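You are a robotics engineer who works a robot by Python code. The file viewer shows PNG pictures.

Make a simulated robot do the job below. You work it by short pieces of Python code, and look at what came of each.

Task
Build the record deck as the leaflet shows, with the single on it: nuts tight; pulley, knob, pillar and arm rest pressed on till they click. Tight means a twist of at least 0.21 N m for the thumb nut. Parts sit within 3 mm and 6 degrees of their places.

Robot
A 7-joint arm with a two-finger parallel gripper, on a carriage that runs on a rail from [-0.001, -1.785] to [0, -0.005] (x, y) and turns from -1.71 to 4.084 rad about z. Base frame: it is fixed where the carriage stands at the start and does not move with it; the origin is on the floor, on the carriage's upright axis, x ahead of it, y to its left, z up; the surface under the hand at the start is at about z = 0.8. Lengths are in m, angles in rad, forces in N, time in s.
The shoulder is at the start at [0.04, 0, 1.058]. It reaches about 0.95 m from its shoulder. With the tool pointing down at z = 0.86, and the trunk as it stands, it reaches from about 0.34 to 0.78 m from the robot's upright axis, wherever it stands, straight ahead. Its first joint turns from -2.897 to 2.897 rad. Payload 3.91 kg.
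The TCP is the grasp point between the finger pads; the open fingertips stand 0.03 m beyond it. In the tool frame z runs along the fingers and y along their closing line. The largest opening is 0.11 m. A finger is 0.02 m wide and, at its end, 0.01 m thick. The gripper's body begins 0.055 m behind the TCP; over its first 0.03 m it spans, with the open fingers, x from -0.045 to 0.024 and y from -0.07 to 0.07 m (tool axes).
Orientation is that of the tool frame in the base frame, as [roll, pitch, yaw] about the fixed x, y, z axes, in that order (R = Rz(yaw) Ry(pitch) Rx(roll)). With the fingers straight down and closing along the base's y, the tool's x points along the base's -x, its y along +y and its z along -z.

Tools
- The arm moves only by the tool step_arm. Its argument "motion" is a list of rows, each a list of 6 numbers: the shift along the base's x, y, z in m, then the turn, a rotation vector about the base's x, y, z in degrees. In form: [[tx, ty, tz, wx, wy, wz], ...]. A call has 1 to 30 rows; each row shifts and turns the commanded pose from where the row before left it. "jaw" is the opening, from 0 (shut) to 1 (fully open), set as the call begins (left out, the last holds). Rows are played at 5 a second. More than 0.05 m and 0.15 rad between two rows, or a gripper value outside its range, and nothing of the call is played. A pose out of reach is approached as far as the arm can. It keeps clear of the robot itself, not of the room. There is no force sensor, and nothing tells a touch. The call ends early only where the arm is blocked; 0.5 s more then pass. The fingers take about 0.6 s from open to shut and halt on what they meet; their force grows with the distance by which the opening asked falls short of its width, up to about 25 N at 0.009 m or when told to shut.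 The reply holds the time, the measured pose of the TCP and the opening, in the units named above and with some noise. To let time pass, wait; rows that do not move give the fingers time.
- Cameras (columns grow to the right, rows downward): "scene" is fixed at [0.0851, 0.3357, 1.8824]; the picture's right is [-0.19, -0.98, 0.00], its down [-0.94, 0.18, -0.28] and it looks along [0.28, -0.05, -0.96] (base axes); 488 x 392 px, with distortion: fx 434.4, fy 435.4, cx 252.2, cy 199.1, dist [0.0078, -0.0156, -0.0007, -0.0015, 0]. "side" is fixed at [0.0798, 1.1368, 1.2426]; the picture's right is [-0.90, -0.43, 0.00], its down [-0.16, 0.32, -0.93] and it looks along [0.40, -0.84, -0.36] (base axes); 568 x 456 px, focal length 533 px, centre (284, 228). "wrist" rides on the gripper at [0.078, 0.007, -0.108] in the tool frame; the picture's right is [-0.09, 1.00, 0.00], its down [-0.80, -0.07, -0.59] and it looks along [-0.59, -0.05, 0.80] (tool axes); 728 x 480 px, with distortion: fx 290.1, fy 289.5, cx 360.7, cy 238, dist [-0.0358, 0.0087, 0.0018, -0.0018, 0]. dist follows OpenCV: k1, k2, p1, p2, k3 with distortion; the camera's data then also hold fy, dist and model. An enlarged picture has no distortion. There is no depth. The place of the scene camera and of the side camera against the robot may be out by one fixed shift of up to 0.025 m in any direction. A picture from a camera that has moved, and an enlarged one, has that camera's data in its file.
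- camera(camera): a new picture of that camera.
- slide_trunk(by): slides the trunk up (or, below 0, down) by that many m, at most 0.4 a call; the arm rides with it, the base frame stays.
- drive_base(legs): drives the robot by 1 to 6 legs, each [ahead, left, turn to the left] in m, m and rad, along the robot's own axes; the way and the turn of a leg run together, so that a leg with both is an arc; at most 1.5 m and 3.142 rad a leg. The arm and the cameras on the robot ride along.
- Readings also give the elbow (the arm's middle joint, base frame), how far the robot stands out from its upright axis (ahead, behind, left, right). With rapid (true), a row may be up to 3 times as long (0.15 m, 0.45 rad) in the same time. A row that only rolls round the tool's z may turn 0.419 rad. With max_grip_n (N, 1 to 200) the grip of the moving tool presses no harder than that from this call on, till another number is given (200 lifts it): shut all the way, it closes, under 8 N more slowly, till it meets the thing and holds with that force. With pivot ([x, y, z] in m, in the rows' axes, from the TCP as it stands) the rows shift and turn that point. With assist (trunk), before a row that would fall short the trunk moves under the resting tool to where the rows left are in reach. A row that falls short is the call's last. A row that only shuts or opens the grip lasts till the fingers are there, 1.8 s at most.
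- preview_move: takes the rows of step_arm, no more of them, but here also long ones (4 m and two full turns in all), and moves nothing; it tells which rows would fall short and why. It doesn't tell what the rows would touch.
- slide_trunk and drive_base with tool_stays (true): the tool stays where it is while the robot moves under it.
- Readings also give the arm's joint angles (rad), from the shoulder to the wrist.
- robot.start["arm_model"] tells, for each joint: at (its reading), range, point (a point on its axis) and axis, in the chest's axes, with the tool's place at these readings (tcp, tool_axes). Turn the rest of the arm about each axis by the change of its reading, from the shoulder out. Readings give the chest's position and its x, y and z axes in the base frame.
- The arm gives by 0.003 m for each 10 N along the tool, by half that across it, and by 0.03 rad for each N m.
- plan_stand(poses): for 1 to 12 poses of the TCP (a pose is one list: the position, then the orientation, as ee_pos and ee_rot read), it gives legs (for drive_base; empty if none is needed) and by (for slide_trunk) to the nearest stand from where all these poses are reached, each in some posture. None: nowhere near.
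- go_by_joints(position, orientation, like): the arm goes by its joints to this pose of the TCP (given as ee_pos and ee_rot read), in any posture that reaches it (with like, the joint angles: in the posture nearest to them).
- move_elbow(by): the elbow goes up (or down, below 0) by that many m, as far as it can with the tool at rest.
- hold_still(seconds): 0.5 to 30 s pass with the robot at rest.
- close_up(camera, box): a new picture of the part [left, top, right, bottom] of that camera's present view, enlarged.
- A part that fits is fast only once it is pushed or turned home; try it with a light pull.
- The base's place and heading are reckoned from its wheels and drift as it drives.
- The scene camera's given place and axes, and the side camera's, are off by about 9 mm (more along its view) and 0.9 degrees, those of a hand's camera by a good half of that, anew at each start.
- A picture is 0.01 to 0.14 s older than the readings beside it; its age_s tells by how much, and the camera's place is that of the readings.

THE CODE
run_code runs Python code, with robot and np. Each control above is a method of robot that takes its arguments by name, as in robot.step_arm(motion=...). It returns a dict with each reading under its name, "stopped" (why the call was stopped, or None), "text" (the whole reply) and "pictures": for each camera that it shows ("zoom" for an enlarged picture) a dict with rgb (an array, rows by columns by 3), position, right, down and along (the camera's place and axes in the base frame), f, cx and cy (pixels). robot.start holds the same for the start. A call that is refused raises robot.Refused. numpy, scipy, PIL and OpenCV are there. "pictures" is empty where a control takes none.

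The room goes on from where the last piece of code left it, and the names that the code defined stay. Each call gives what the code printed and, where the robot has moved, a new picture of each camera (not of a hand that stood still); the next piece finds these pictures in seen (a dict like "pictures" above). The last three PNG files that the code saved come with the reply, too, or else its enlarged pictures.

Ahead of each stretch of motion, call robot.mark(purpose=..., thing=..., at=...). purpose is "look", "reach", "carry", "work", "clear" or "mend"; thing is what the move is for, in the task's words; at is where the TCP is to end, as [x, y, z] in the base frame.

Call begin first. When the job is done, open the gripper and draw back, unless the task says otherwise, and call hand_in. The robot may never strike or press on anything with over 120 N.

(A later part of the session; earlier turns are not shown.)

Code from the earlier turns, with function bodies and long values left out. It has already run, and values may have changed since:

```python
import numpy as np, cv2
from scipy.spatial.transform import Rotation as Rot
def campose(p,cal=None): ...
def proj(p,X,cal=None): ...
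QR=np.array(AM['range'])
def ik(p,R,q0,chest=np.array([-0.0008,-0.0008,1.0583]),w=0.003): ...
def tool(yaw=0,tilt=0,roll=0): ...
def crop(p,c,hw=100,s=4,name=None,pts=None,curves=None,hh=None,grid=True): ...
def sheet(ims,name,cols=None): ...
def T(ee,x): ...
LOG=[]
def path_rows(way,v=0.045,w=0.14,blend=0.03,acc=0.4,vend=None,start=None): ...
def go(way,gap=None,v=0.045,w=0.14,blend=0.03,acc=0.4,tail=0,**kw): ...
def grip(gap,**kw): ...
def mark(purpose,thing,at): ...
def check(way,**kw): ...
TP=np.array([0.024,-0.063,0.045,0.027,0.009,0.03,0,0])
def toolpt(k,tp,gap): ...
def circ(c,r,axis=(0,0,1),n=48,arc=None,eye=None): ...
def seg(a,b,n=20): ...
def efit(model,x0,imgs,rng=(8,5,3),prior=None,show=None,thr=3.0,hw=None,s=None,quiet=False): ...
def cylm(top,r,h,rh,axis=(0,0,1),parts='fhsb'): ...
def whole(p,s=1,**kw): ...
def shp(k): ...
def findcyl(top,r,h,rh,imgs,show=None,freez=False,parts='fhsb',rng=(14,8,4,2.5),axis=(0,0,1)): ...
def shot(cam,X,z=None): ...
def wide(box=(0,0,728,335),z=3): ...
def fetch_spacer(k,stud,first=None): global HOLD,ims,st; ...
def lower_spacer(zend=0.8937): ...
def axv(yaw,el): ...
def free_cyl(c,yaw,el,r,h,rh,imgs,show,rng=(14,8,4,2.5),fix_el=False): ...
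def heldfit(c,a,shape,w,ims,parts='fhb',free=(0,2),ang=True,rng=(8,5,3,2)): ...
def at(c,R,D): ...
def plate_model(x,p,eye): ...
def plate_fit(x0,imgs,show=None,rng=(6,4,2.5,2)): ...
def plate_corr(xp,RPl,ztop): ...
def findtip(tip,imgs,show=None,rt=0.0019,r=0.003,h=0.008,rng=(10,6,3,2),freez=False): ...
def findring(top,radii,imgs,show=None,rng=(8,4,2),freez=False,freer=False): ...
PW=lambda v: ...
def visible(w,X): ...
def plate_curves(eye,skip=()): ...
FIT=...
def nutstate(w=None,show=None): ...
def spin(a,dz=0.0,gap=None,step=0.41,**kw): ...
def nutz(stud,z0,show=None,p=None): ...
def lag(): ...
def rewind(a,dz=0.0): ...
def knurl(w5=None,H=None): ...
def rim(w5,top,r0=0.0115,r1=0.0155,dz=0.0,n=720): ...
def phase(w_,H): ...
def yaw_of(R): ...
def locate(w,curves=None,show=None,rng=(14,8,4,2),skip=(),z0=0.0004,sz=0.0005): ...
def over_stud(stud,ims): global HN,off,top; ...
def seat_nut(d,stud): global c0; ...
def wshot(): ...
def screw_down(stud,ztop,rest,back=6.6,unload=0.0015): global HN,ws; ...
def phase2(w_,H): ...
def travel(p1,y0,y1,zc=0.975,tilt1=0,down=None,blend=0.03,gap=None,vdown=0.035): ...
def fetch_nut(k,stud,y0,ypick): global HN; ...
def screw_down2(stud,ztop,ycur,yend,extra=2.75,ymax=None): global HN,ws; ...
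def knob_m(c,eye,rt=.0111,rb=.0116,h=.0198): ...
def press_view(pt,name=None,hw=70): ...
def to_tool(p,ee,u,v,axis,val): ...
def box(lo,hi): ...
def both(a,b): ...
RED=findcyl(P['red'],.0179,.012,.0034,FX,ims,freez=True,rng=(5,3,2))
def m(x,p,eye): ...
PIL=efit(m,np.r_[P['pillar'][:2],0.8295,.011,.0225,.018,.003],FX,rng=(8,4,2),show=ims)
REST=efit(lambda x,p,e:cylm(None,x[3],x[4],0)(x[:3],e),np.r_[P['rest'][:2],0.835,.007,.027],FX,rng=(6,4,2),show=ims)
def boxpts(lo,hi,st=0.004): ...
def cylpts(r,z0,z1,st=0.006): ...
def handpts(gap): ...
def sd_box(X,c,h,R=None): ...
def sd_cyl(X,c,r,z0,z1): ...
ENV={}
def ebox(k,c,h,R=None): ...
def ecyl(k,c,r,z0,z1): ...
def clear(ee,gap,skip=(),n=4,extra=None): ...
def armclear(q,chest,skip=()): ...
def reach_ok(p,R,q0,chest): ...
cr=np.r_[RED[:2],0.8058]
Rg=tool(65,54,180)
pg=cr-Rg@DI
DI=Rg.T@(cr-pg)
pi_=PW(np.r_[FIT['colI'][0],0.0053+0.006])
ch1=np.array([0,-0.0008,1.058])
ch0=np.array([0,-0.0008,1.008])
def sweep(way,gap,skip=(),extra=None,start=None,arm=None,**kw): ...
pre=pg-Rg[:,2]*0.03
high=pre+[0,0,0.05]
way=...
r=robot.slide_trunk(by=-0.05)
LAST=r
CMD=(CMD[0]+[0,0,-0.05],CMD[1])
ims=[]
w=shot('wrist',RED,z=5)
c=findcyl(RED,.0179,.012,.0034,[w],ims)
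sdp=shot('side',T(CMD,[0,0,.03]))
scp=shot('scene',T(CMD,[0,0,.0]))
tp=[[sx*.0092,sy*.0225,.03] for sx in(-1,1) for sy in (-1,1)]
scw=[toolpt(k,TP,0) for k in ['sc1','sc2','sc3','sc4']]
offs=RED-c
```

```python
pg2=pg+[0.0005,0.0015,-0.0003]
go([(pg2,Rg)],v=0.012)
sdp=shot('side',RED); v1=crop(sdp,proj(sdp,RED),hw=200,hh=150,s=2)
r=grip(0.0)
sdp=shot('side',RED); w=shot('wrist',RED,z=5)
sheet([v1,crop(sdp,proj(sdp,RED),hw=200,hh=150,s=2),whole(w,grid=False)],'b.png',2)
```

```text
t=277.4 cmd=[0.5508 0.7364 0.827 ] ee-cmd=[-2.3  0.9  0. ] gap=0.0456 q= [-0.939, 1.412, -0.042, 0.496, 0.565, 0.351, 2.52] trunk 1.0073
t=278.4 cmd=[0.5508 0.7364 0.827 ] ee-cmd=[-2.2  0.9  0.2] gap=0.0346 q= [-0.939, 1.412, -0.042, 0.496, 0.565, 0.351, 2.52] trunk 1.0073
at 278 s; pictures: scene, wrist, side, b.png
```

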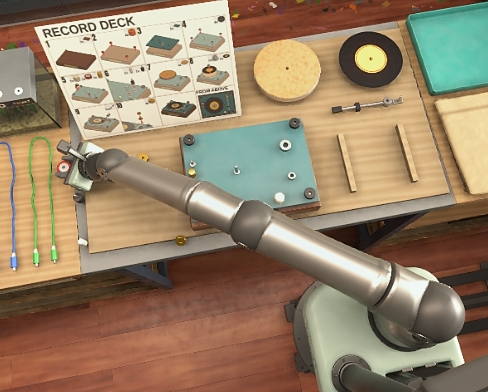

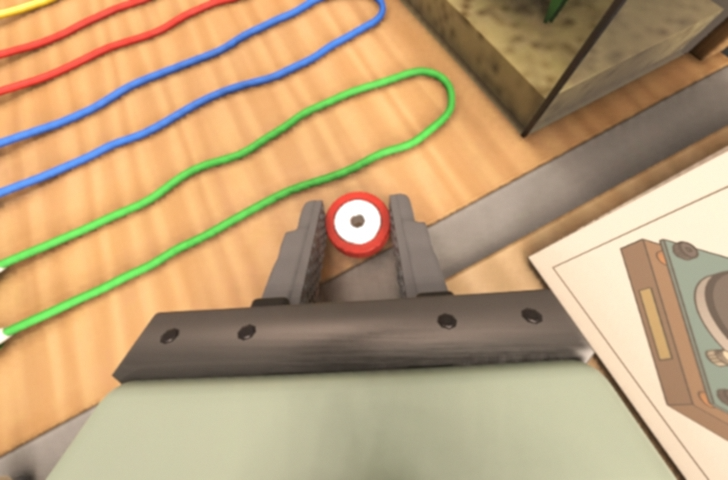

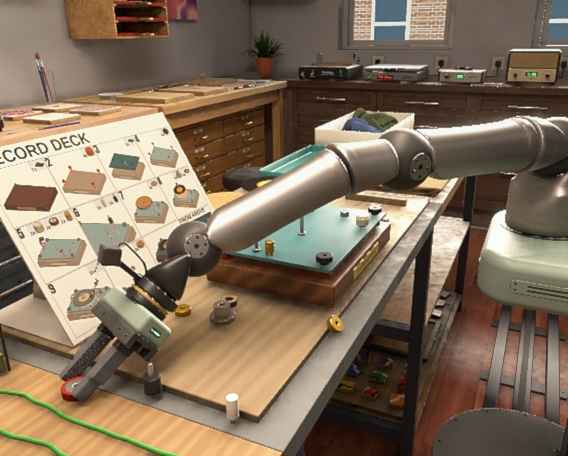

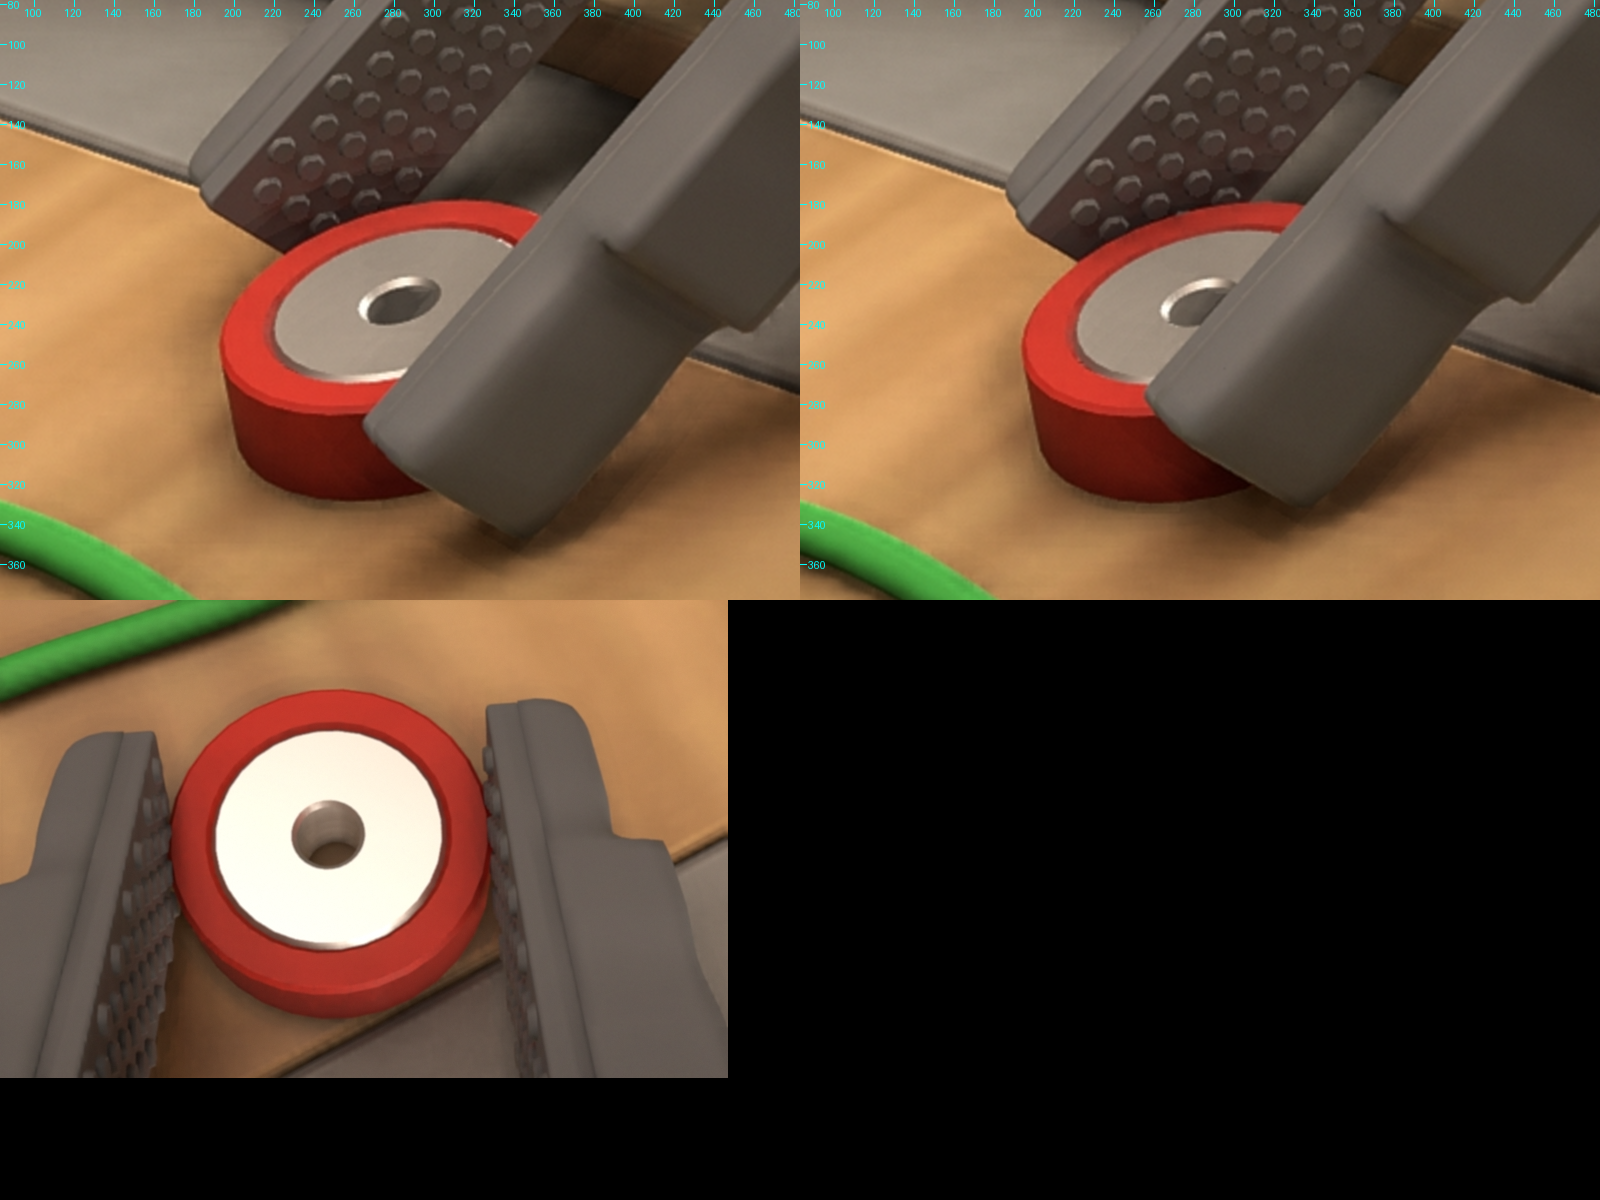

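```python
x=efit(lambda x,p,e:[circ(np.r_[x[:2],RED[2]-0.0005],r_,n=48) for r_ in x[2:]],np.r_[RED[:2]+[.0005,.0015],.0040,.0126],[w],rng=(10,5,2)); print(x)
RI=x[2:]; HI=Rg.T@(np.r_[x[:2],RED[2]-0.0005]-CMD[0]); print(HI)
Rp=tool(0,54,180); pit=PW(np.r_[FIT['colI'][0],0.0226]); print(pit)
way=[(CMD[0]+[-0.012,-0.025,0.075],Rg),at([0.51,0.57,0.965],tool(45,54,180),HI),at(np.r_[pit[:2],0.955],Rp,HI),at(np.r_[pit[:2],pit[2]+0.012+0.008],Rp,HI)+(0.02,)]
sweep(way,0.036,skip=[('f+','table'),('f-','table')]); check(way+[at(np.r_[pit[:2],0.897],Rp,HI)])
mark('carry','idler wheel',at(np.r_[pit[:2],0.897],Rp,HI)[0]); go(way,blend=[0.03,0.04,0.015])
w=shot('wrist',T(CMD,HI),z=4); ims=[]; big=[]; off=locate(wide(),show=big)
top=findring(T(CMD,HI),RI,[w],ims); print('need',(pit-top-off)*1e3)
sA=shot('side',pit); scp=shot('scene',pit)
ims.append(crop(sA,proj(sA,pit+[0,0,.006]),hw=110,s=3.5,curves=[proj(sA,np.vstack(cylm(None,.0179,.012,.0034)(top+off,campose(sA)[0])+[circ(pit,.0019)]))]))
ims.append(crop(scp,proj(scp,pit+[0,0,.006]),hw=110,s=3.5,curves=[proj(scp,np.vstack(cylm(None,.0179,.012,.0034)(top+off,campose(scp)[0])+[circ(pit,.0019)]))]))
sheet(ims[1:],'b.png'); big[0].save('c.png'); whole(w,name='a.png',curves=[proj(w,circ(pit-off,.0019))]);
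```

```text
inliers ['91/96']
[0.5585 0.7531 0.004  0.0123]
[-0.0018 -0.      0.024 ]
[0.4762 0.4172 0.9015]
14 rows; least room [(13.3, 'rail', 'pillarpin'), (14.4, 'motor', 'nest1'), (17.4, 'rail', 'pillar'), (17.8, 'f-', 'pinI'), (17.9, 'f+', 'pinI')]
15 rows: every row is in reach
t=282.2 cmd=[0.4578 0.4172 0.9371] ee-cmd=[-0.9 -0.8 -0.9] gap=0.0346 q= [-1.292, 0.569, -0.332, 1.913, 1.758, -0.614, 2.218] trunk 1.0073
  inliers ['76/124']
  hand off by mm [ 0.61 -3.24 -1.27]
  inliers ['72/72']
  ring [0.4763 0.4172 0.9215] shift mm [0.09 0.01 0.  ] []
need [ -0.7064   3.227  -18.7278]
at 282 s; pictures: scene, wrist, side, b.png, c.png, a.png
```

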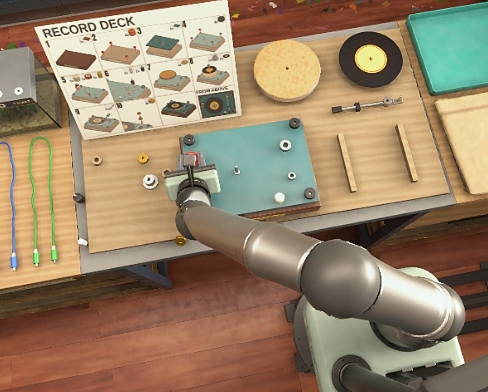

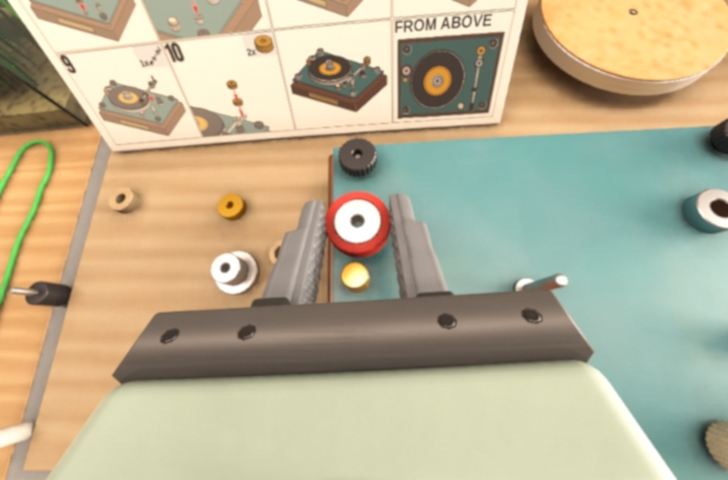

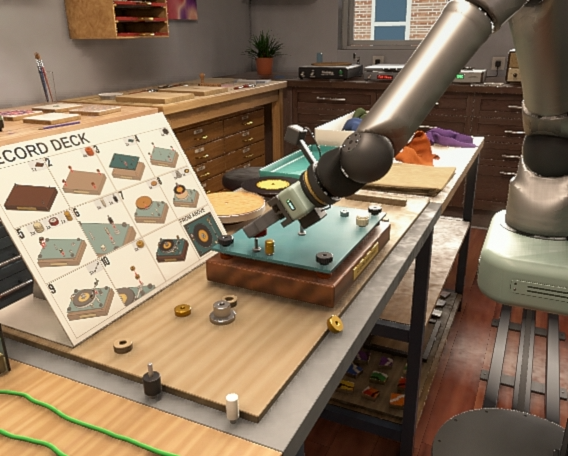

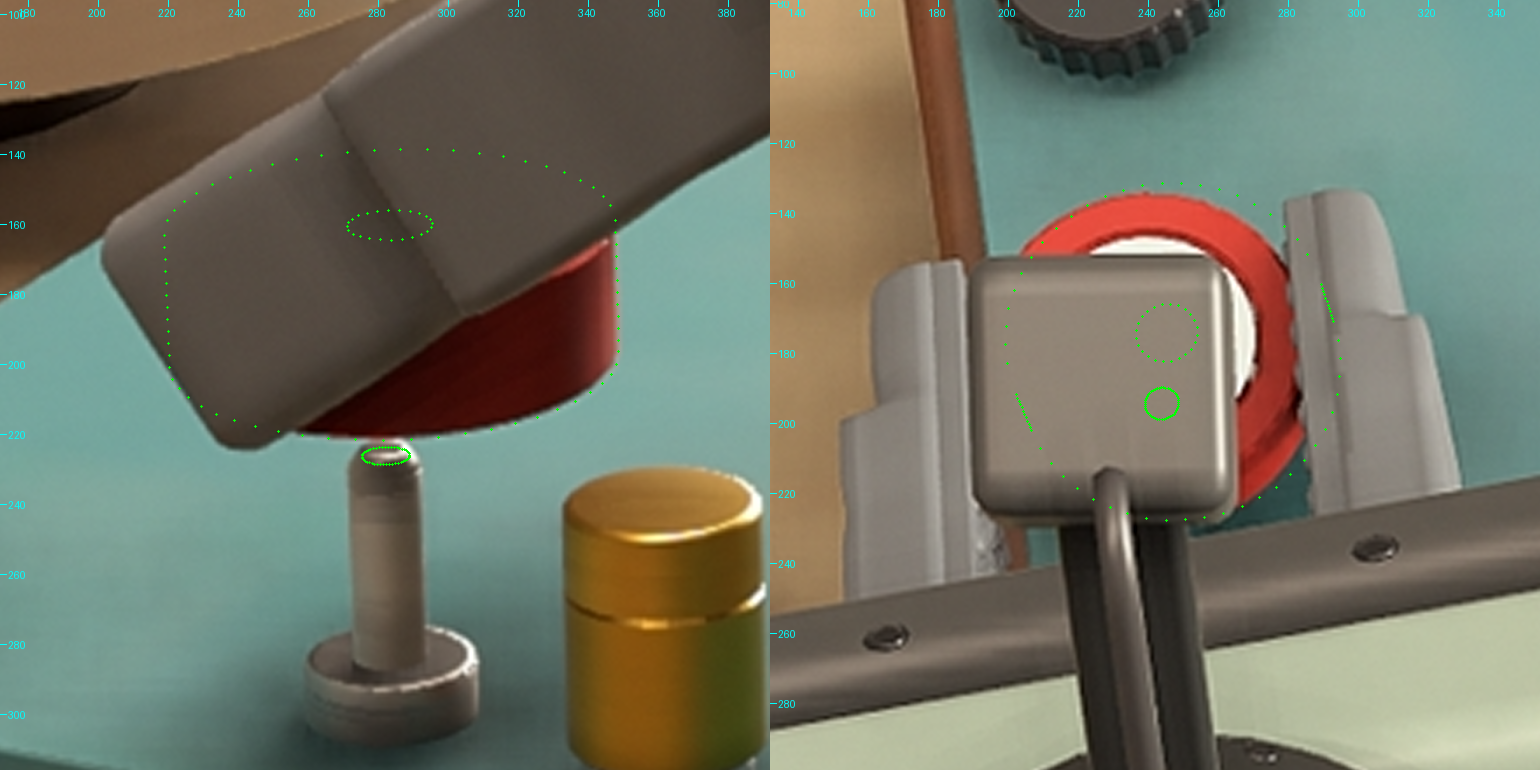

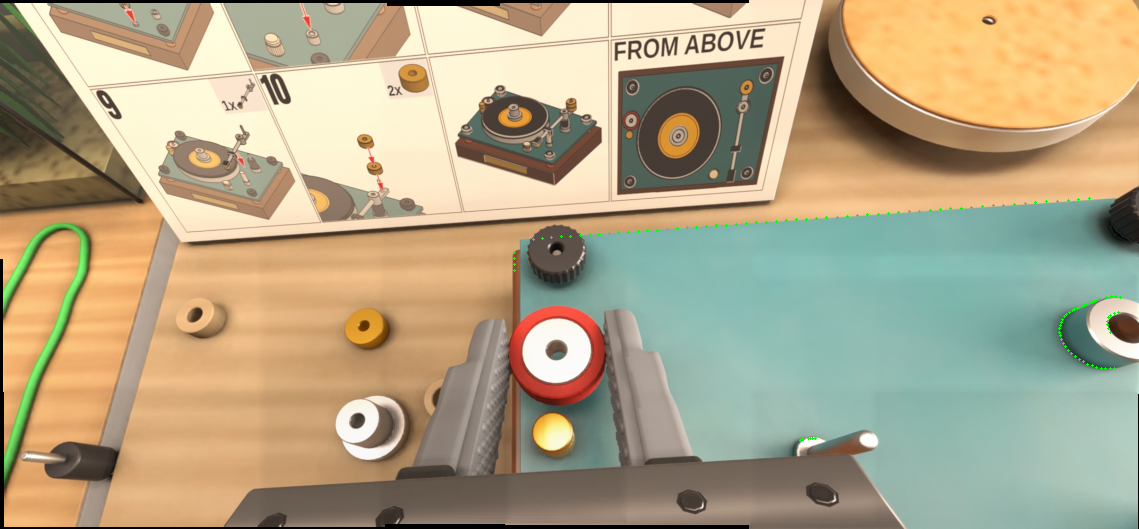

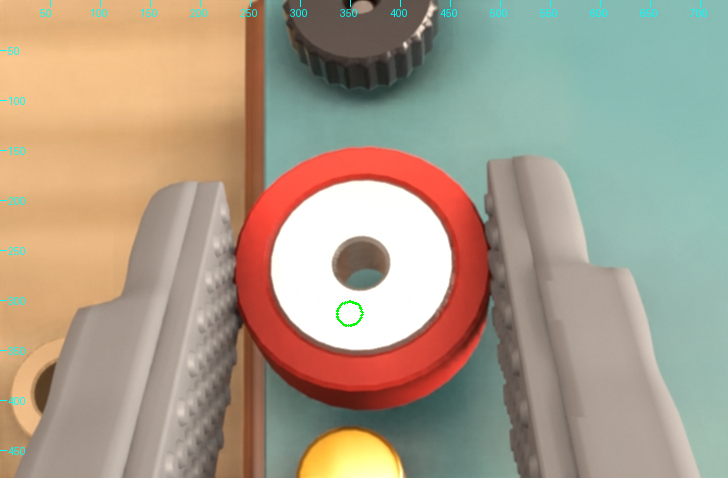

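```python
import inspect
print(RI,HI,top,pit,FIT, list(ENV))
ims=[]
sA=shot('side',pit+[0,0,0.005]); scp=shot('scene',pit+[0,0,0.02]); w=wide()
print(sA['rgb'].shape,scp['rgb'].shape,w['rgb'].shape)
cv=lambda p:[proj(p,circ(top,r)) for r in RI]+[proj(p,seg(pit-[0,0,.022],pit+[0,0,.03],12))]
ims=[crop(sA,proj(sA,pit+[0,0,.008]),hw=110,s=4,curves=cv(sA),grid=False),crop(scp,proj(scp,top),hw=110,s=4,curves=cv(scp),grid=False)]
sheet(ims,'a.png')
whole(w,s=0.85,grid=False,name='b.png')
```

```text
[0.004  0.0123] [-0.0018 -0.      0.024 ] [0.4763 0.4172 0.9215] [0.4762 0.4172 0.9015] {'sockP': (array([ 0.0448, -0.1274]), 0.0138, 0.0114, 0.0066), 'sockR': (array([-0.0348, -0.1277]), 0.0087, 0.0115, 0.0045), 'colS': (array([0.    , 0.0002]), 0.0074, 0.0041, 0), 'colI': (array([0.0367, 0.1026]), 0.0068, 0.0053, 0), 'colP': (array([0.0102, 0.1056]), 0.0068, 0.0034, 0), 'colK': (array([-0.0845, -0.0877]), 0.0068, 0.0033, 0)} ['table', 'board', 'plinth', 'plate', 'nutBL', 'nutBR', 'nutFL', 'nutFR', 'spindle', 'sockP', 'sockR', 'knob', 'pulley', 'pinI', 'nest1', 'nest2', 'puck', 'puckfoot', 'w1', 'w2', 'pillar', 'pillarpin', 'rest', 'cable', 'tank', 'leaflet', 'platter', 'single']
(456, 568, 3) (392, 488, 3) (1058, 2279, 3)
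at 282 s; pictures: a.png, b.png
```

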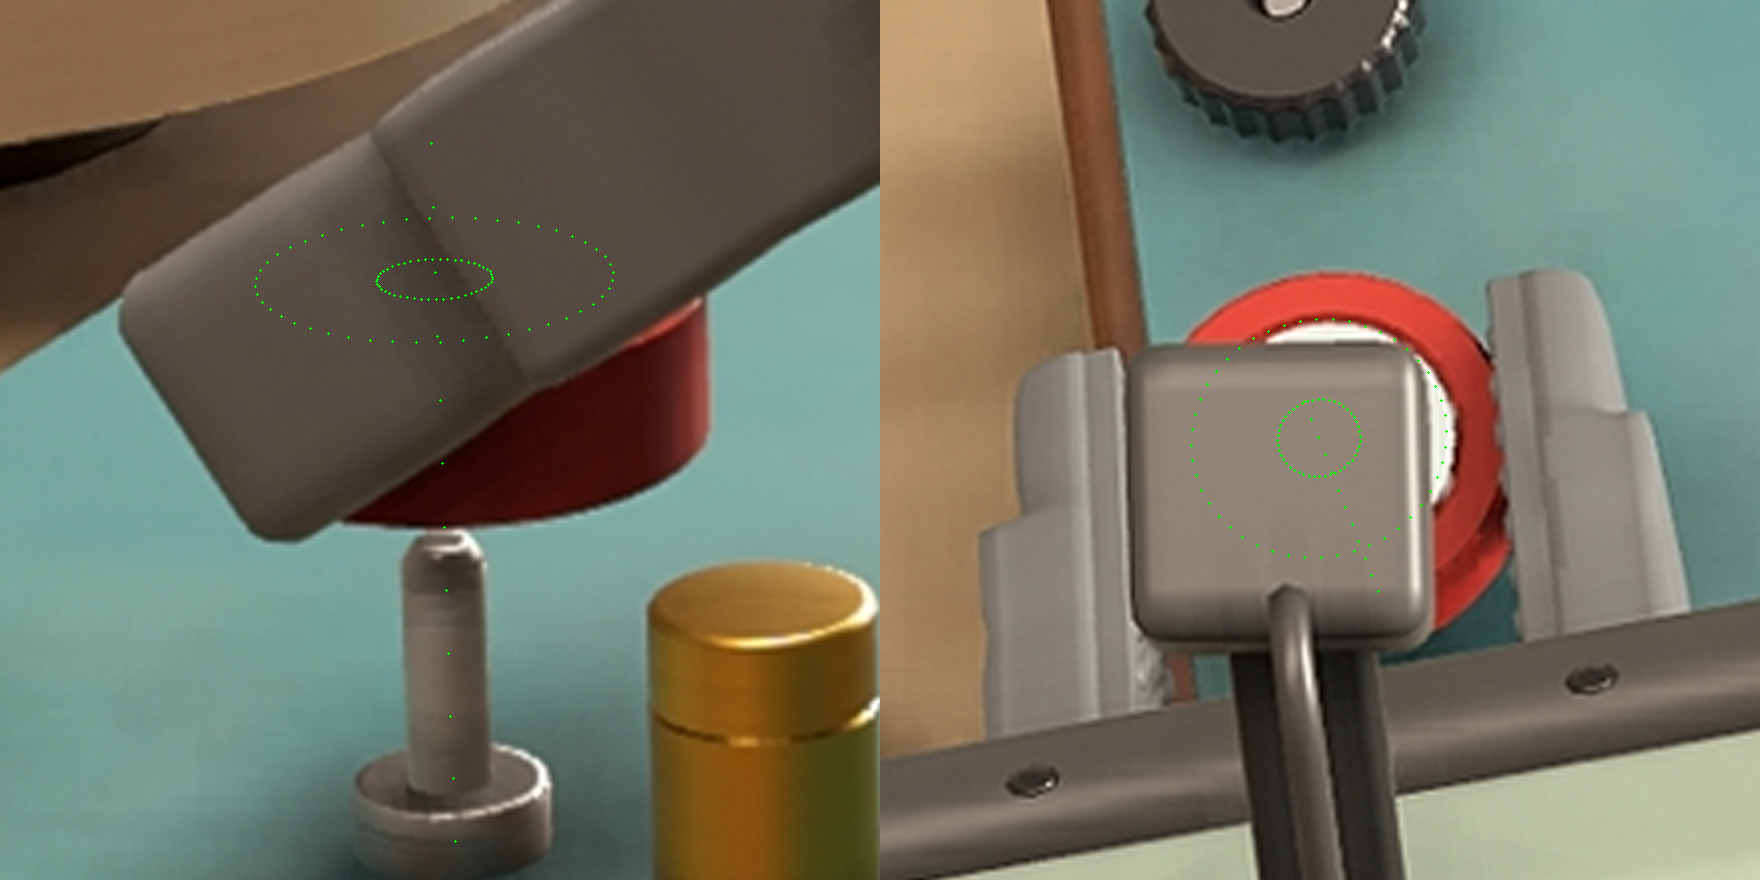

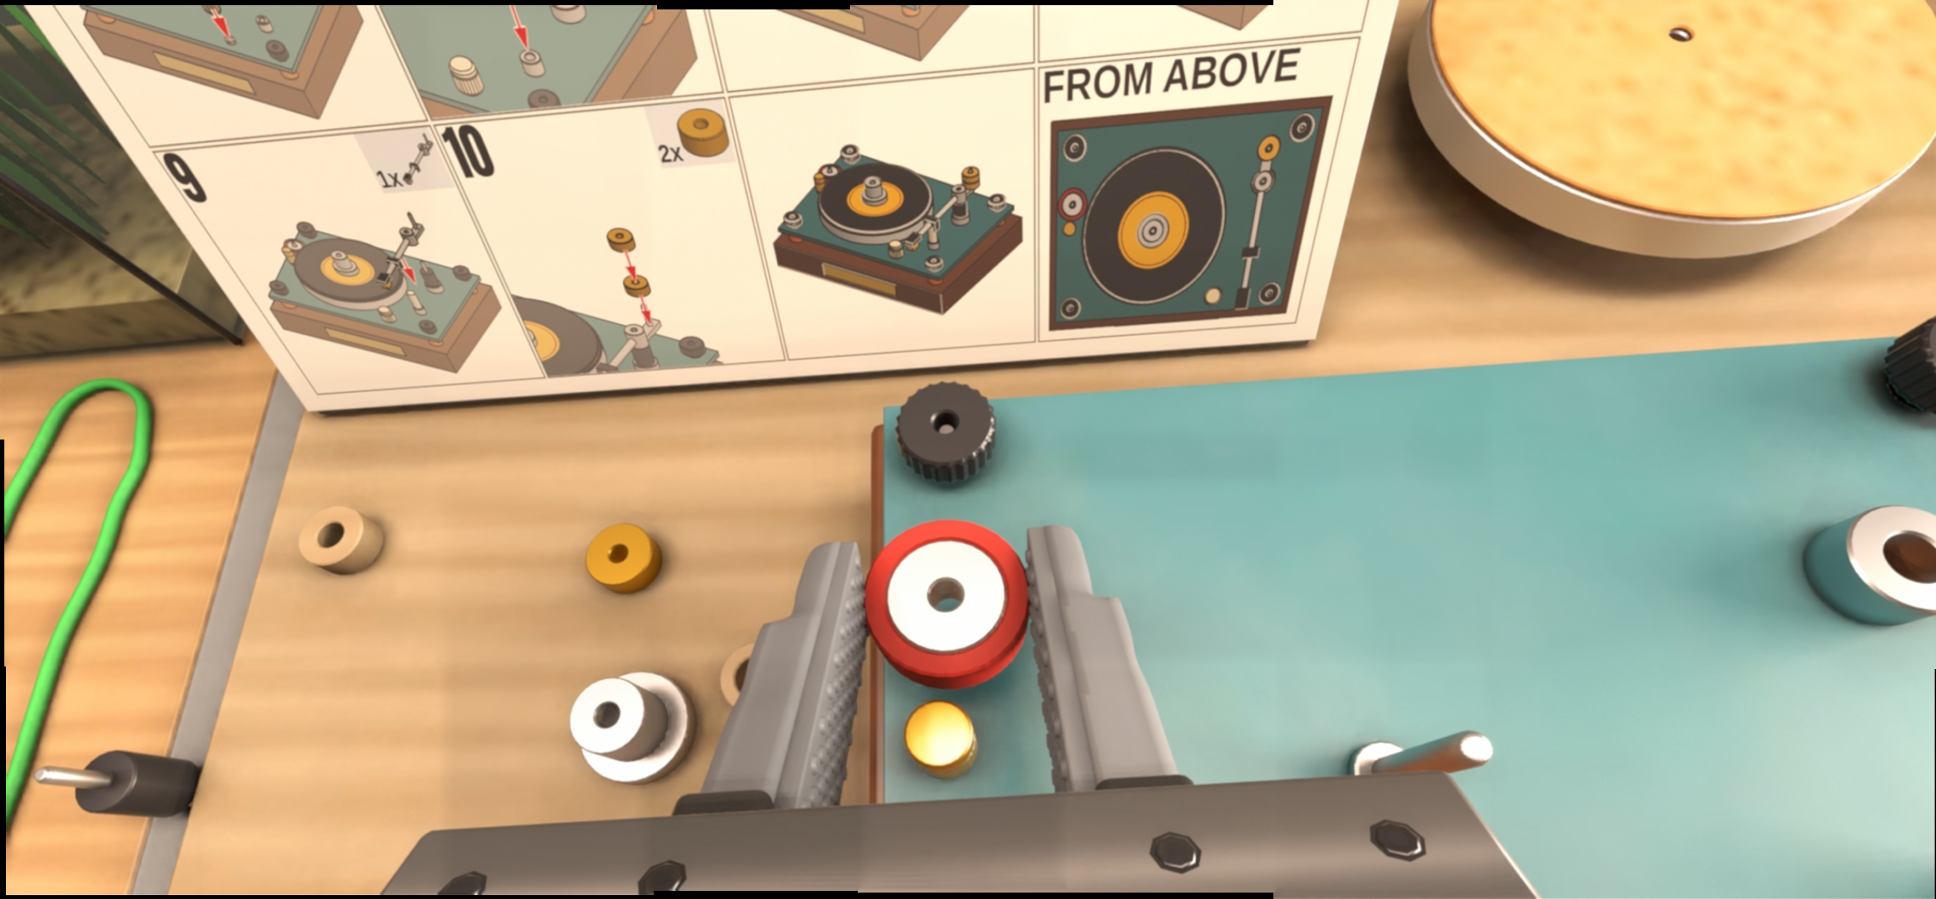

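```python
p0=CMD[0]+[0.0002,0.0005,0]
mark('carry','idler wheel',p0-[0,0,0.0243])
go([(p0-[0,0,0.004],Rp,0.004),(p0-[0,0,0.0243],Rp,0.005)],blend=0.002)
sA=shot('side',pit); scp=shot('scene',pit); w=shot('wrist',pit,z=3)
t_=np.r_[pit[:2],0.8962]
cv=lambda p:[proj(p,circ(t_,r)) for r in RI]+[proj(p,circ(t_-[0,0,.012],.018))]
sheet([crop(sA,proj(sA,pit-[0,0,.01]),hw=110,s=3,curves=cv(sA),grid=False),crop(scp,proj(scp,t_),hw=110,s=3,curves=cv(scp),grid=False),crop(w,proj(w,t_),hw=165,s=2,curves=cv(w),grid=False)],'a.png')
```

```text
t=283.9 cmd=[0.458  0.4177 0.9128] ee-cmd=[-0.1  1.2 -0.7] gap=0.0346 q= [-1.297, 0.621, -0.339, 1.916, 1.705, -0.595, 2.306] trunk 1.0073
at 284 s; pictures: scene, wrist, side, a.png
```

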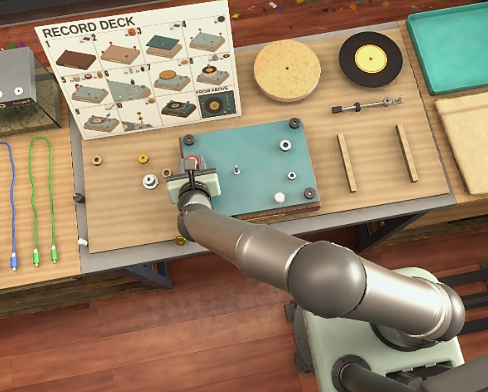

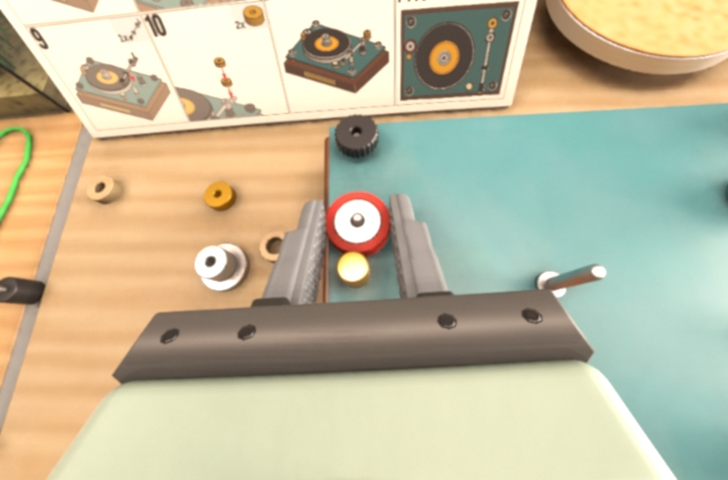

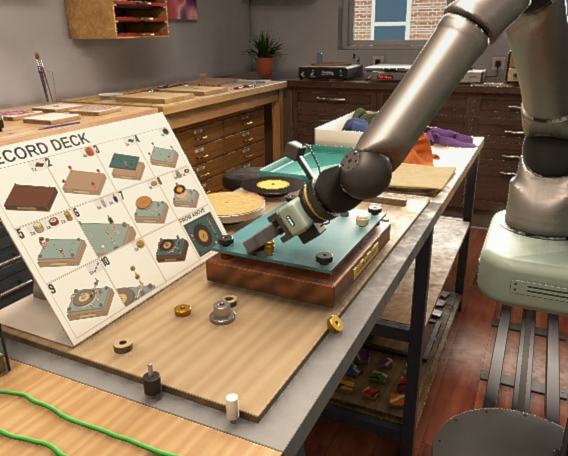

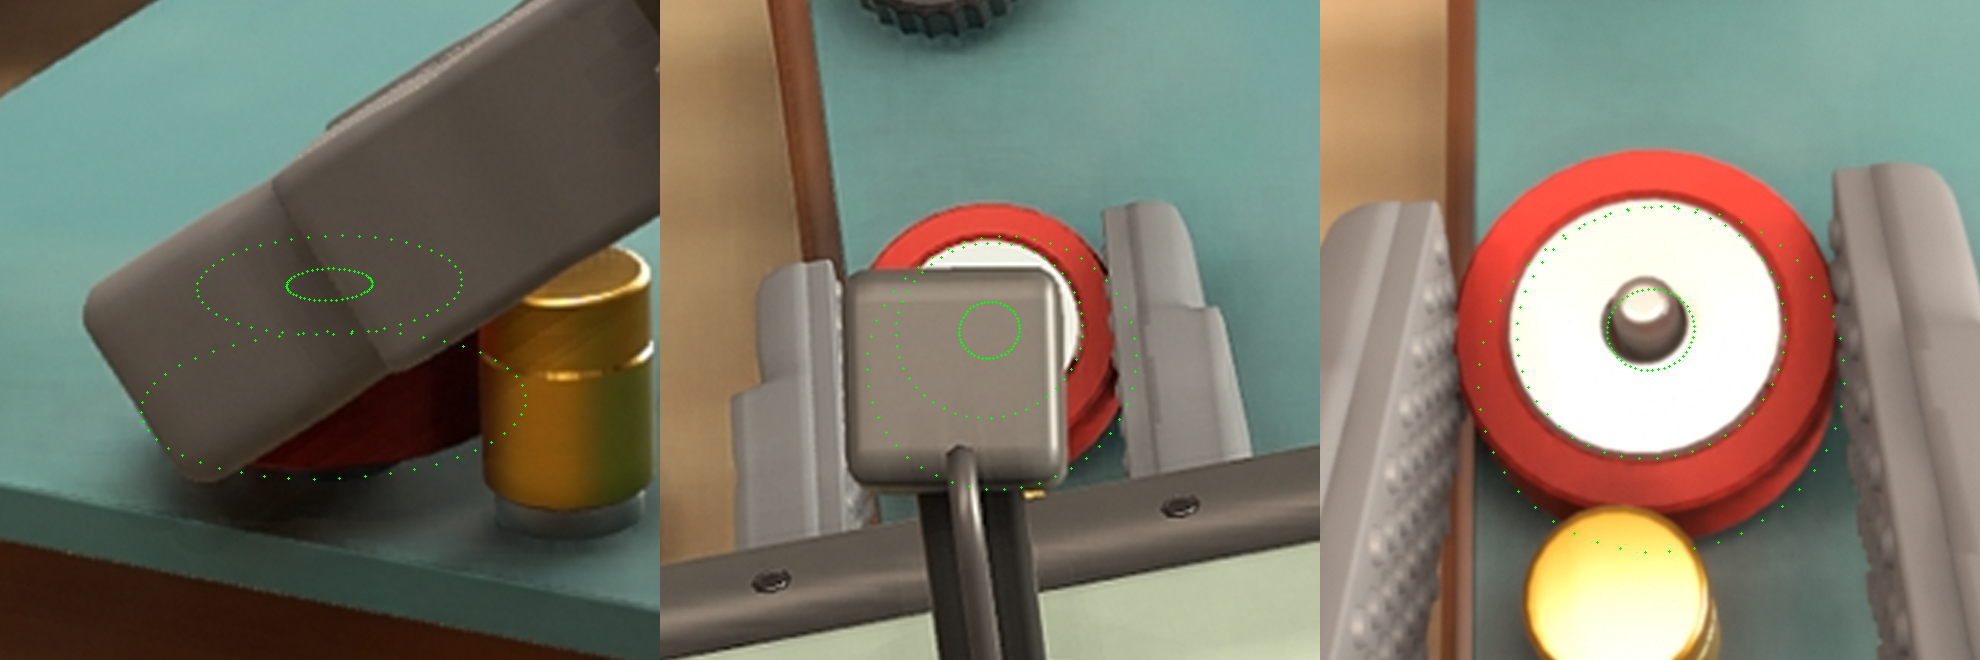

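```python
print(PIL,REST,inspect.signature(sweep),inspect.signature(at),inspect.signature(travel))
ecyl('idler',pit,0.018,0.884,0.8965)
chest=np.array(LAST['chest_pos']) if 'chest_pos' in LAST else None
print([k for k in LAST if k!='pictures'])
Rg=tool(59,30,0); cP=np.r_[PIL[:2],0.824]; pg=at(cP,Rg,0.024); print(pg, clear((pg,Rg),0.038))
p0=CMD[0].copy()
Rmid=Rot.from_rotvec(Rot.from_matrix(Rg@Rp.T).as_rotvec()*0.8).as_matrix()@Rp
print(np.degrees(Rot.from_matrix(Rg@Rp.T).as_rotvec()))
way=[(p0+[-0.004,0,0.05],Rp,0.02),(pg-Rg[:,2]*0.11+[0,0,0.03],Rmid),(pg-Rg[:,2]*0.04,Rg,0.03)]
check(way); print(sweep(way,0.046))
```

```text
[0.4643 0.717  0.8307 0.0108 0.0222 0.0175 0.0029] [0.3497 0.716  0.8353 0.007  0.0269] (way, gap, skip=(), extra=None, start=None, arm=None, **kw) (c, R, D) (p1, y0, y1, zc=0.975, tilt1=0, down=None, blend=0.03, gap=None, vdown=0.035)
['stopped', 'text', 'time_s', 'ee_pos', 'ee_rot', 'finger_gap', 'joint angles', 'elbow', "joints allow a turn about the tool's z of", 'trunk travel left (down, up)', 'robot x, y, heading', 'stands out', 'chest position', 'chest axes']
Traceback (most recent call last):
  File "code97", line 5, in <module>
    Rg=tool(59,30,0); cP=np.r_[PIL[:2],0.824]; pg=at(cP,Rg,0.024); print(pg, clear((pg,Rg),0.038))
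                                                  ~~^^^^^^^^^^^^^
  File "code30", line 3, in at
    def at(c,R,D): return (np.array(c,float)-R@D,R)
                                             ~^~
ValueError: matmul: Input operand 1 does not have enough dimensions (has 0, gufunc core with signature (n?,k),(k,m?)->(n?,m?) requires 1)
at 284 s; pictures: none, as the robot has not moved
```

```python
Rg=tool(59,30,0); cP=np.r_[PIL[:2],0.824]; DG=np.array([0,0,0.024]); pg=at(cP,Rg,DG)[0]; print(pg, clear((pg,Rg),0.038))
p0=CMD[0].copy()
rv=Rot.from_matrix(Rg@Rp.T).as_rotvec(); print(np.degrees(rv))
Rmid=Rot.from_rotvec(rv*0.85).as_matrix()@Rp
way=[(p0+[-0.004,0,0.05],Rp,0.02),(pg-Rg[:,2]*0.11+[0,0,0.02],Rmid),(pg-Rg[:,2]*0.04,Rg,0.03)]
check(way); print(sweep(way,0.046))
q=np.array(LAST['joint angles']); ch=np.array(LAST['chest position']); print(ch,LAST['trunk travel left (down, up)'])
p,R=CMD
for k,x in enumerate(path_rows(way)):
    p=p+x[:3]; R=Rot.from_rotvec(np.radians(x[3:])).as_matrix()@R
    q,e1,e2=ik(p,R,q,ch); print(k,np.round(p,3),np.round(R[:,2],2),np.round(q,2),round(e1*1e3,1))
```

```text
[0.4581 0.7067 0.8448] [(2.7, 'f-', 'board'), (8.0, 'f+', 'pillar'), (8.0, 'f-', 'pillar'), (14.1, 'f+', 'table')]
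[ 85.776   48.5297 -95.2639]
21 rows: would fall short: row 18, 19, 20, 21 (row 18: joint 5, 7 at its end (1 is at the shoulder); short by 0.015 m and 0.087 rad; another posture of the arm reaches the last pose; with assist the robot looks for a place from which the rows are in reach)
21 rows; least room [(4.5, 'f+', 'idler'), (5.5, 'f-', 'idler'), (13.5, 'f-', 'pulley'), (15.2, 'f+', 'plate'), (15.8, 'f-', 'plate')]
None
[-0.0008  0.0002  1.0073] [-0.453, 0.137]
0 [0.457 0.418 0.926] [ 0.81 -0.   -0.59] [-1.29  0.59 -0.33  1.91  1.74 -0.61  2.25] 0.0
1 [0.455 0.418 0.946] [ 0.81 -0.   -0.59] [-1.29  0.55 -0.32  1.9   1.78 -0.63  2.18] 0.0
2 [0.453 0.428 0.961] [ 0.79 -0.02 -0.61] [-1.26  0.53 -0.28  1.85  1.9  -0.67  2.12] 0.0
3 [0.451 0.444 0.962] [ 0.76 -0.03 -0.65] [-1.24  0.56 -0.24  1.77  2.04 -0.71  2.11] 0.0
4 [0.45  0.46  0.962] [ 0.72 -0.05 -0.69] [-1.21  0.58 -0.2   1.69  2.15 -0.75  2.12] 0.0
5 [0.448 0.476 0.962] [ 0.68 -0.05 -0.73] [-1.19  0.61 -0.17  1.62  2.26 -0.78  2.15] 0.0
6 [0.446 0.493 0.962] [ 0.64 -0.05 -0.77] [-1.16  0.64 -0.14  1.54  2.36 -0.82  2.18] 0.0
7 [0.445 0.509 0.962] [ 0.6  -0.04 -0.8 ] [-1.15  0.67 -0.11  1.46  2.44 -0.85  2.22] 0.0
8 [0.443 0.526 0.962] [ 0.55 -0.03 -0.83] [-1.13  0.7  -0.09  1.38  2.52 -0.88  2.28] 0.0
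9 [0.442 0.542 0.961] [ 0.51 -0.01 -0.86] [-1.11  0.73 -0.07  1.31  2.6  -0.91  2.34] 0.0
10 [0.44  0.558 0.961] [ 0.47  0.02 -0.88] [-1.1   0.76 -0.05  1.24  2.67 -0.93  2.4 ] 0.0
11 [0.438 0.575 0.961] [ 0.43  0.05 -0.9 ] [-1.09  0.79 -0.04  1.17  2.73 -0.94  2.47] 0.0
12 [0.437 0.591 0.961] [ 0.39  0.09 -0.91] [-1.08  0.82 -0.03  1.11  2.79 -0.95  2.55] 0.0
13 [0.435 0.607 0.961] [ 0.36  0.14 -0.92] [-1.07  0.85 -0.02  1.05  2.85 -0.95  2.64] 0.0
14 [0.433 0.624 0.96 ] [ 0.33  0.18 -0.93] [-1.05  0.88  0.03  1.    2.86 -0.95  2.74] 0.0
15 [0.432 0.64  0.96 ] [ 0.3   0.23 -0.92] [-1.02  0.9   0.09  0.95  2.86 -0.94  2.86] 0.0
16 [0.432 0.656 0.955] [ 0.28  0.28 -0.92] [-1.    0.93  0.14  0.91  2.86 -0.91  2.97] 0.0
17 [0.435 0.669 0.936] [ 0.27  0.34 -0.9 ] [-0.95  1.    0.22  0.84  2.86 -0.89  3.  ] 8.1
18 [0.441 0.679 0.909] [ 0.26  0.38 -0.89] [-0.9   1.1   0.3   0.76  2.86 -0.86  3.  ] 17.4
19 [0.446 0.686 0.888] [ 0.26  0.41 -0.87] [-0.88  1.2   0.36  0.63  2.86 -0.87  3.  ] 25.8
20 [0.448 0.69  0.879] [ 0.26  0.43 -0.87] [-1.    1.48  0.36  0.03  2.86 -1.17  3.  ] 31.8
at 284 s; pictures: scene, wrist, side
```

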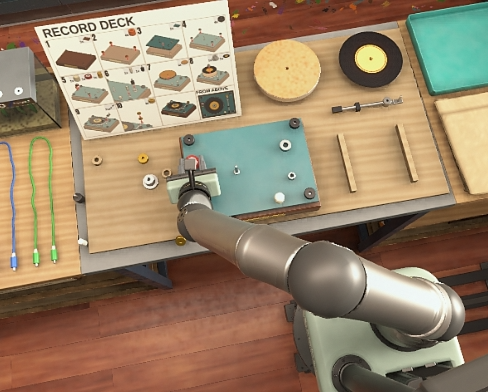

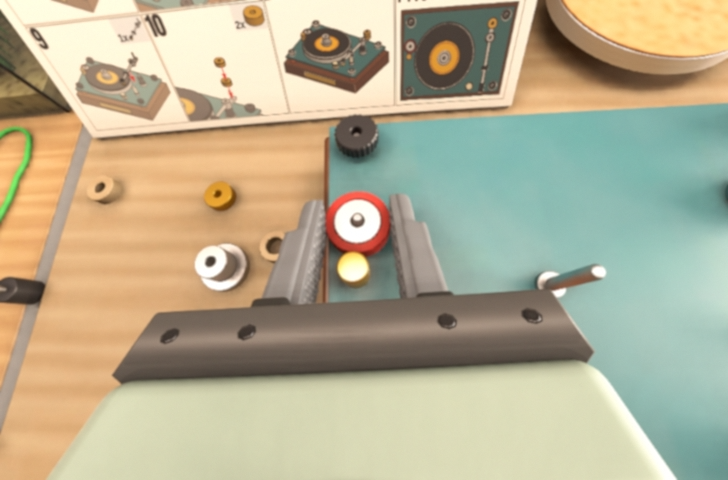

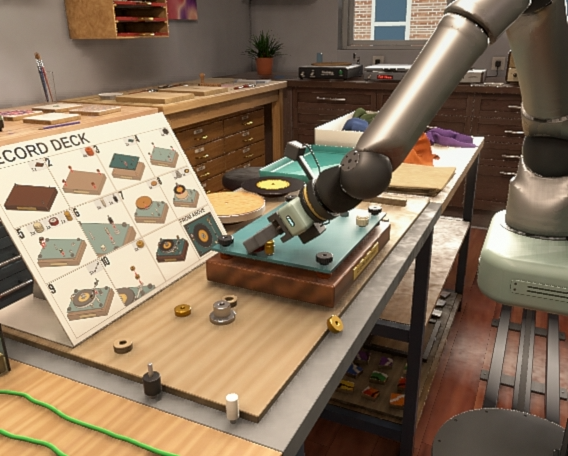

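```python
print(QR, robot.start['joint angles'])
for c,r,_ in LOG[-42:]:
    print(r['time_s'],np.round(c[0],3),np.round(c[1][:,2],2),np.round(c[1][:,0],2),r['joint angles'],r['finger_gap'])
```

```text
[[-2.8623  2.8623]
 [-1.4661  2.0595]
 [-2.5656  2.5656]
 [ 0.0349  2.5656]
 [-2.8623  2.8623]
 [-2.0071  2.0071]
 [-3.002   3.002 ]] [-0.723, 0.161, -1.045, 1.789, 0.145, 1.274, -0.36]
209.0 [0.53  0.41  0.932] [ 0.25  0.23 -0.94] [-0.7  -0.63 -0.34] [-0.627, 0.686, 0.094, 1.593, -0.089, 0.515, 0.024] 0.0264
210.0 [0.532 0.412 0.916] [ 0.25  0.23 -0.94] [-0.7  -0.63 -0.34] [-0.63, 0.716, 0.091, 1.59, -0.091, 0.489, 0.028] 0.0264
210.5 [0.532 0.412 0.916] [ 0.25  0.23 -0.94] [-0.7  -0.63 -0.34] [-0.63, 0.716, 0.091, 1.59, -0.093, 0.49, 0.028] 0.0383
213.1 [0.537 0.415 0.916] [ 0.  0. -1.] [0.7  0.72 0.  ] [-0.286, 1.025, 0.792, 1.222, -0.719, 1.176, -2.847] 0.0383
213.6 [0.536 0.416 0.916] [ 0.  0. -1.] [0.7  0.72 0.  ] [-0.29, 1.025, 0.791, 1.222, -0.719, 1.175, -2.841] 0.0383
214.2 [0.536 0.416 0.916] [ 0.  0. -1.] [0.7  0.72 0.  ] [-0.29, 1.025, 0.791, 1.222, -0.719, 1.176, -2.841] 0.0265
217.8 [0.536 0.416 0.914] [ 0.  0. -1.] [0.38 0.93 0.  ] [-0.946, 0.925, -0.45, 1.227, 0.408, 1.072, 2.423] 0.0264
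218.3 [0.536 0.416 0.914] [ 0.  0. -1.] [0.38 0.93 0.  ] [-0.946, 0.925, -0.449, 1.23, 0.408, 1.07, 2.416] 0.0362
222.0 [0.536 0.416 0.915] [ 0.  0. -1.] [0.67 0.74 0.  ] [-0.284, 1.025, 0.799, 1.225, -0.726, 1.173, -2.88] 0.0362
222.5 [0.536 0.416 0.915] [ 0.  0. -1.] [0.67 0.74 0.  ] [-0.284, 1.025, 0.796, 1.225, -0.724, 1.173, -2.875] 0.027
226.3 [0.536 0.416 0.913] [ 0.  0. -1.] [0.85 0.53 0.  ] [-1.012, 0.955, -0.578, 1.229, 0.525, 1.1, 2.979] 0.027
227.0 [0.536 0.416 0.913] [ 0.  0. -1.] [0.85 0.53 0.  ] [-1.012, 0.955, -0.576, 1.229, 0.524, 1.098, 2.979] 0.0356
230.8 [0.536 0.416 0.913] [ 0.  0. -1.] [0.67 0.74 0.  ] [-0.283, 1.028, 0.799, 1.227, -0.731, 1.171, -2.873] 0.0356
231.3 [0.536 0.416 0.913] [ 0.  0. -1.] [0.67 0.74 0.  ] [-0.283, 1.028, 0.799, 1.225, -0.73, 1.173, -2.875] 0.0263
235.1 [0.536 0.416 0.912] [ 0.  0. -1.] [0.85 0.53 0.  ] [-1.011, 0.958, -0.574, 1.225, 0.524, 1.101, 2.983] 0.0263
236.1 [0.536 0.416 0.912] [ 0.  0. -1.] [0.85 0.53 0.  ] [-1.011, 0.958, -0.574, 1.227, 0.522, 1.1, 2.983] 0.0364
239.9 [0.536 0.416 0.912] [ 0.  0. -1.] [0.67 0.74 0.  ] [-0.284, 1.03, 0.799, 1.225, -0.735, 1.173, -2.873] 0.0364
240.4 [0.536 0.416 0.912] [ 0.  0. -1.] [0.67 0.74 0.  ] [-0.284, 1.03, 0.799, 1.225, -0.735, 1.173, -2.873] 0.0267
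244.7 [0.536 0.416 0.912] [ 0.  0. -1.] [0.75 0.66 0.  ] [-0.993, 0.951, -0.541, 1.227, 0.494, 1.089, 2.84] 0.0266
245.3 [0.536 0.416 0.912] [ 0.  0. -1.] [0.83 0.55 0.  ] [-1.005, 0.956, -0.565, 1.225, 0.517, 1.098, 2.951] 0.0265
246.4 [0.536 0.416 0.912] [ 0.  0. -1.] [0.83 0.55 0.  ] [-1.005, 0.956, -0.567, 1.227, 0.518, 1.098, 2.96] 0.0365
249.7 [0.597 0.189 0.876] [ 0. -0. -1.] [-1. -0. -0.] [-0.353, 0.794, -0.035, 1.524, 0.037, 0.829, 0.3] 0.0365
250.8 [0.599 0.189 0.845] [-0.  0. -1.] [-1. -0.  0.] [-0.349, 0.85, -0.033, 1.517, 0.038, 0.778, 0.298] 0.0365
251.4 [0.599 0.189 0.845] [-0.  0. -1.] [-1. -0.  0.] [-0.349, 0.85, -0.033, 1.517, 0.038, 0.778, 0.298] 0.0227
254.2 [0.352 0.229 0.951] [ 0. -0. -1.] [-1.  0. -0.] [-0.616, 0.258, 0.021, 2.217, -0.005, 0.668, 0.639] 0.0227
255.6 [0.353 0.229 0.914] [ 0. -0. -1.] [-1.  0. -0.] [-0.616, 0.342, 0.021, 2.234, -0.007, 0.571, 0.641] 0.023
256.7 [0.353 0.229 0.909] [ 0.  0. -1.] [-1.  0.  0.] [-0.618, 0.346, 0.019, 2.236, -0.009, 0.564, 0.644] 0.0229
257.8 [0.353 0.229 0.916] [ 0.  0. -1.] [-1. -0.  0.] [-0.618, 0.342, 0.019, 2.238, -0.009, 0.565, 0.644] 0.0229
258.4 [0.353 0.229 0.916] [ 0.  0. -1.] [-1. -0.  0.] [-0.618, 0.339, 0.019, 2.236, -0.01, 0.571, 0.644] 0.0336
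261.6 [0.562 0.531 0.877] [ 0.33  0.09 -0.94] [-0.91 -0.24 -0.34] [-0.86, 1.063, -0.028, 1.011, -0.236, 0.787, 0.728] 0.0296
263.0 [0.575 0.534 0.845] [ 0.33  0.09 -0.94] [-0.91 -0.24 -0.34] [-0.848, 1.147, -0.026, 0.932, -0.232, 0.78, 0.717] 0.0296
263.6 [0.575 0.534 0.845] [ 0.33  0.09 -0.94] [-0.91 -0.24 -0.34] [-0.848, 1.147, -0.026, 0.932, -0.232, 0.78, 0.717] 0.015
265.9 [0.444 0.421 0.939] [ 0.34 -0.03 -0.94] [-0.94  0.08 -0.34] [-1.072, 0.627, -0.218, 1.695, -0.276, 0.658, 1.192] 0.015
267.1 [0.444 0.422 0.917] [ 0.34 -0.03 -0.94] [-0.94  0.08 -0.34] [-1.075, 0.665, -0.222, 1.7, -0.278, 0.614, 1.206] 0.015
268.2 [0.445 0.422 0.911] [ 0.34 -0.03 -0.94] [-0.94  0.08 -0.34] [-1.075, 0.668, -0.223, 1.7, -0.278, 0.613, 1.208] 0.015
269.4 [0.444 0.422 0.918] [ 0.34 -0.03 -0.94] [-0.94  0.08 -0.34] [-1.075, 0.665, -0.223, 1.702, -0.278, 0.614, 1.208] 0.015
270.0 [0.444 0.422 0.918] [ 0.34 -0.03 -0.94] [-0.94  0.08 -0.34] [-1.073, 0.663, -0.222, 1.696, -0.276, 0.62, 1.206] 0.032
274.6 [0.54  0.713 0.895] [ 0.34  0.73 -0.59] [0.25 0.53 0.81] [-0.894, 1.234, 0.07, 0.815, 0.663, 0.218, 2.311] 0.0456
277.4 [0.551 0.736 0.827] [ 0.34  0.73 -0.59] [0.25 0.53 0.81] [-0.939, 1.412, -0.042, 0.496, 0.565, 0.351, 2.52] 0.0456
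278.4 [0.551 0.736 0.827] [ 0.34  0.73 -0.59] [0.25 0.53 0.81] [-0.939, 1.412, -0.042, 0.496, 0.565, 0.351, 2.52] 0.0346
282.2 [0.458 0.417 0.937] [ 0.81 -0.   -0.59] [0.59 0.   0.81] [-1.292, 0.569, -0.332, 1.913, 1.758, -0.614, 2.218] 0.0346
283.9 [0.458 0.418 0.913] [ 0.81 -0.   -0.59] [0.59 0.   0.81] [-1.297, 0.621, -0.339, 1.916, 1.705, -0.595, 2.306] 0.0346
at 284 s; pictures: none, as the robot has not moved
```

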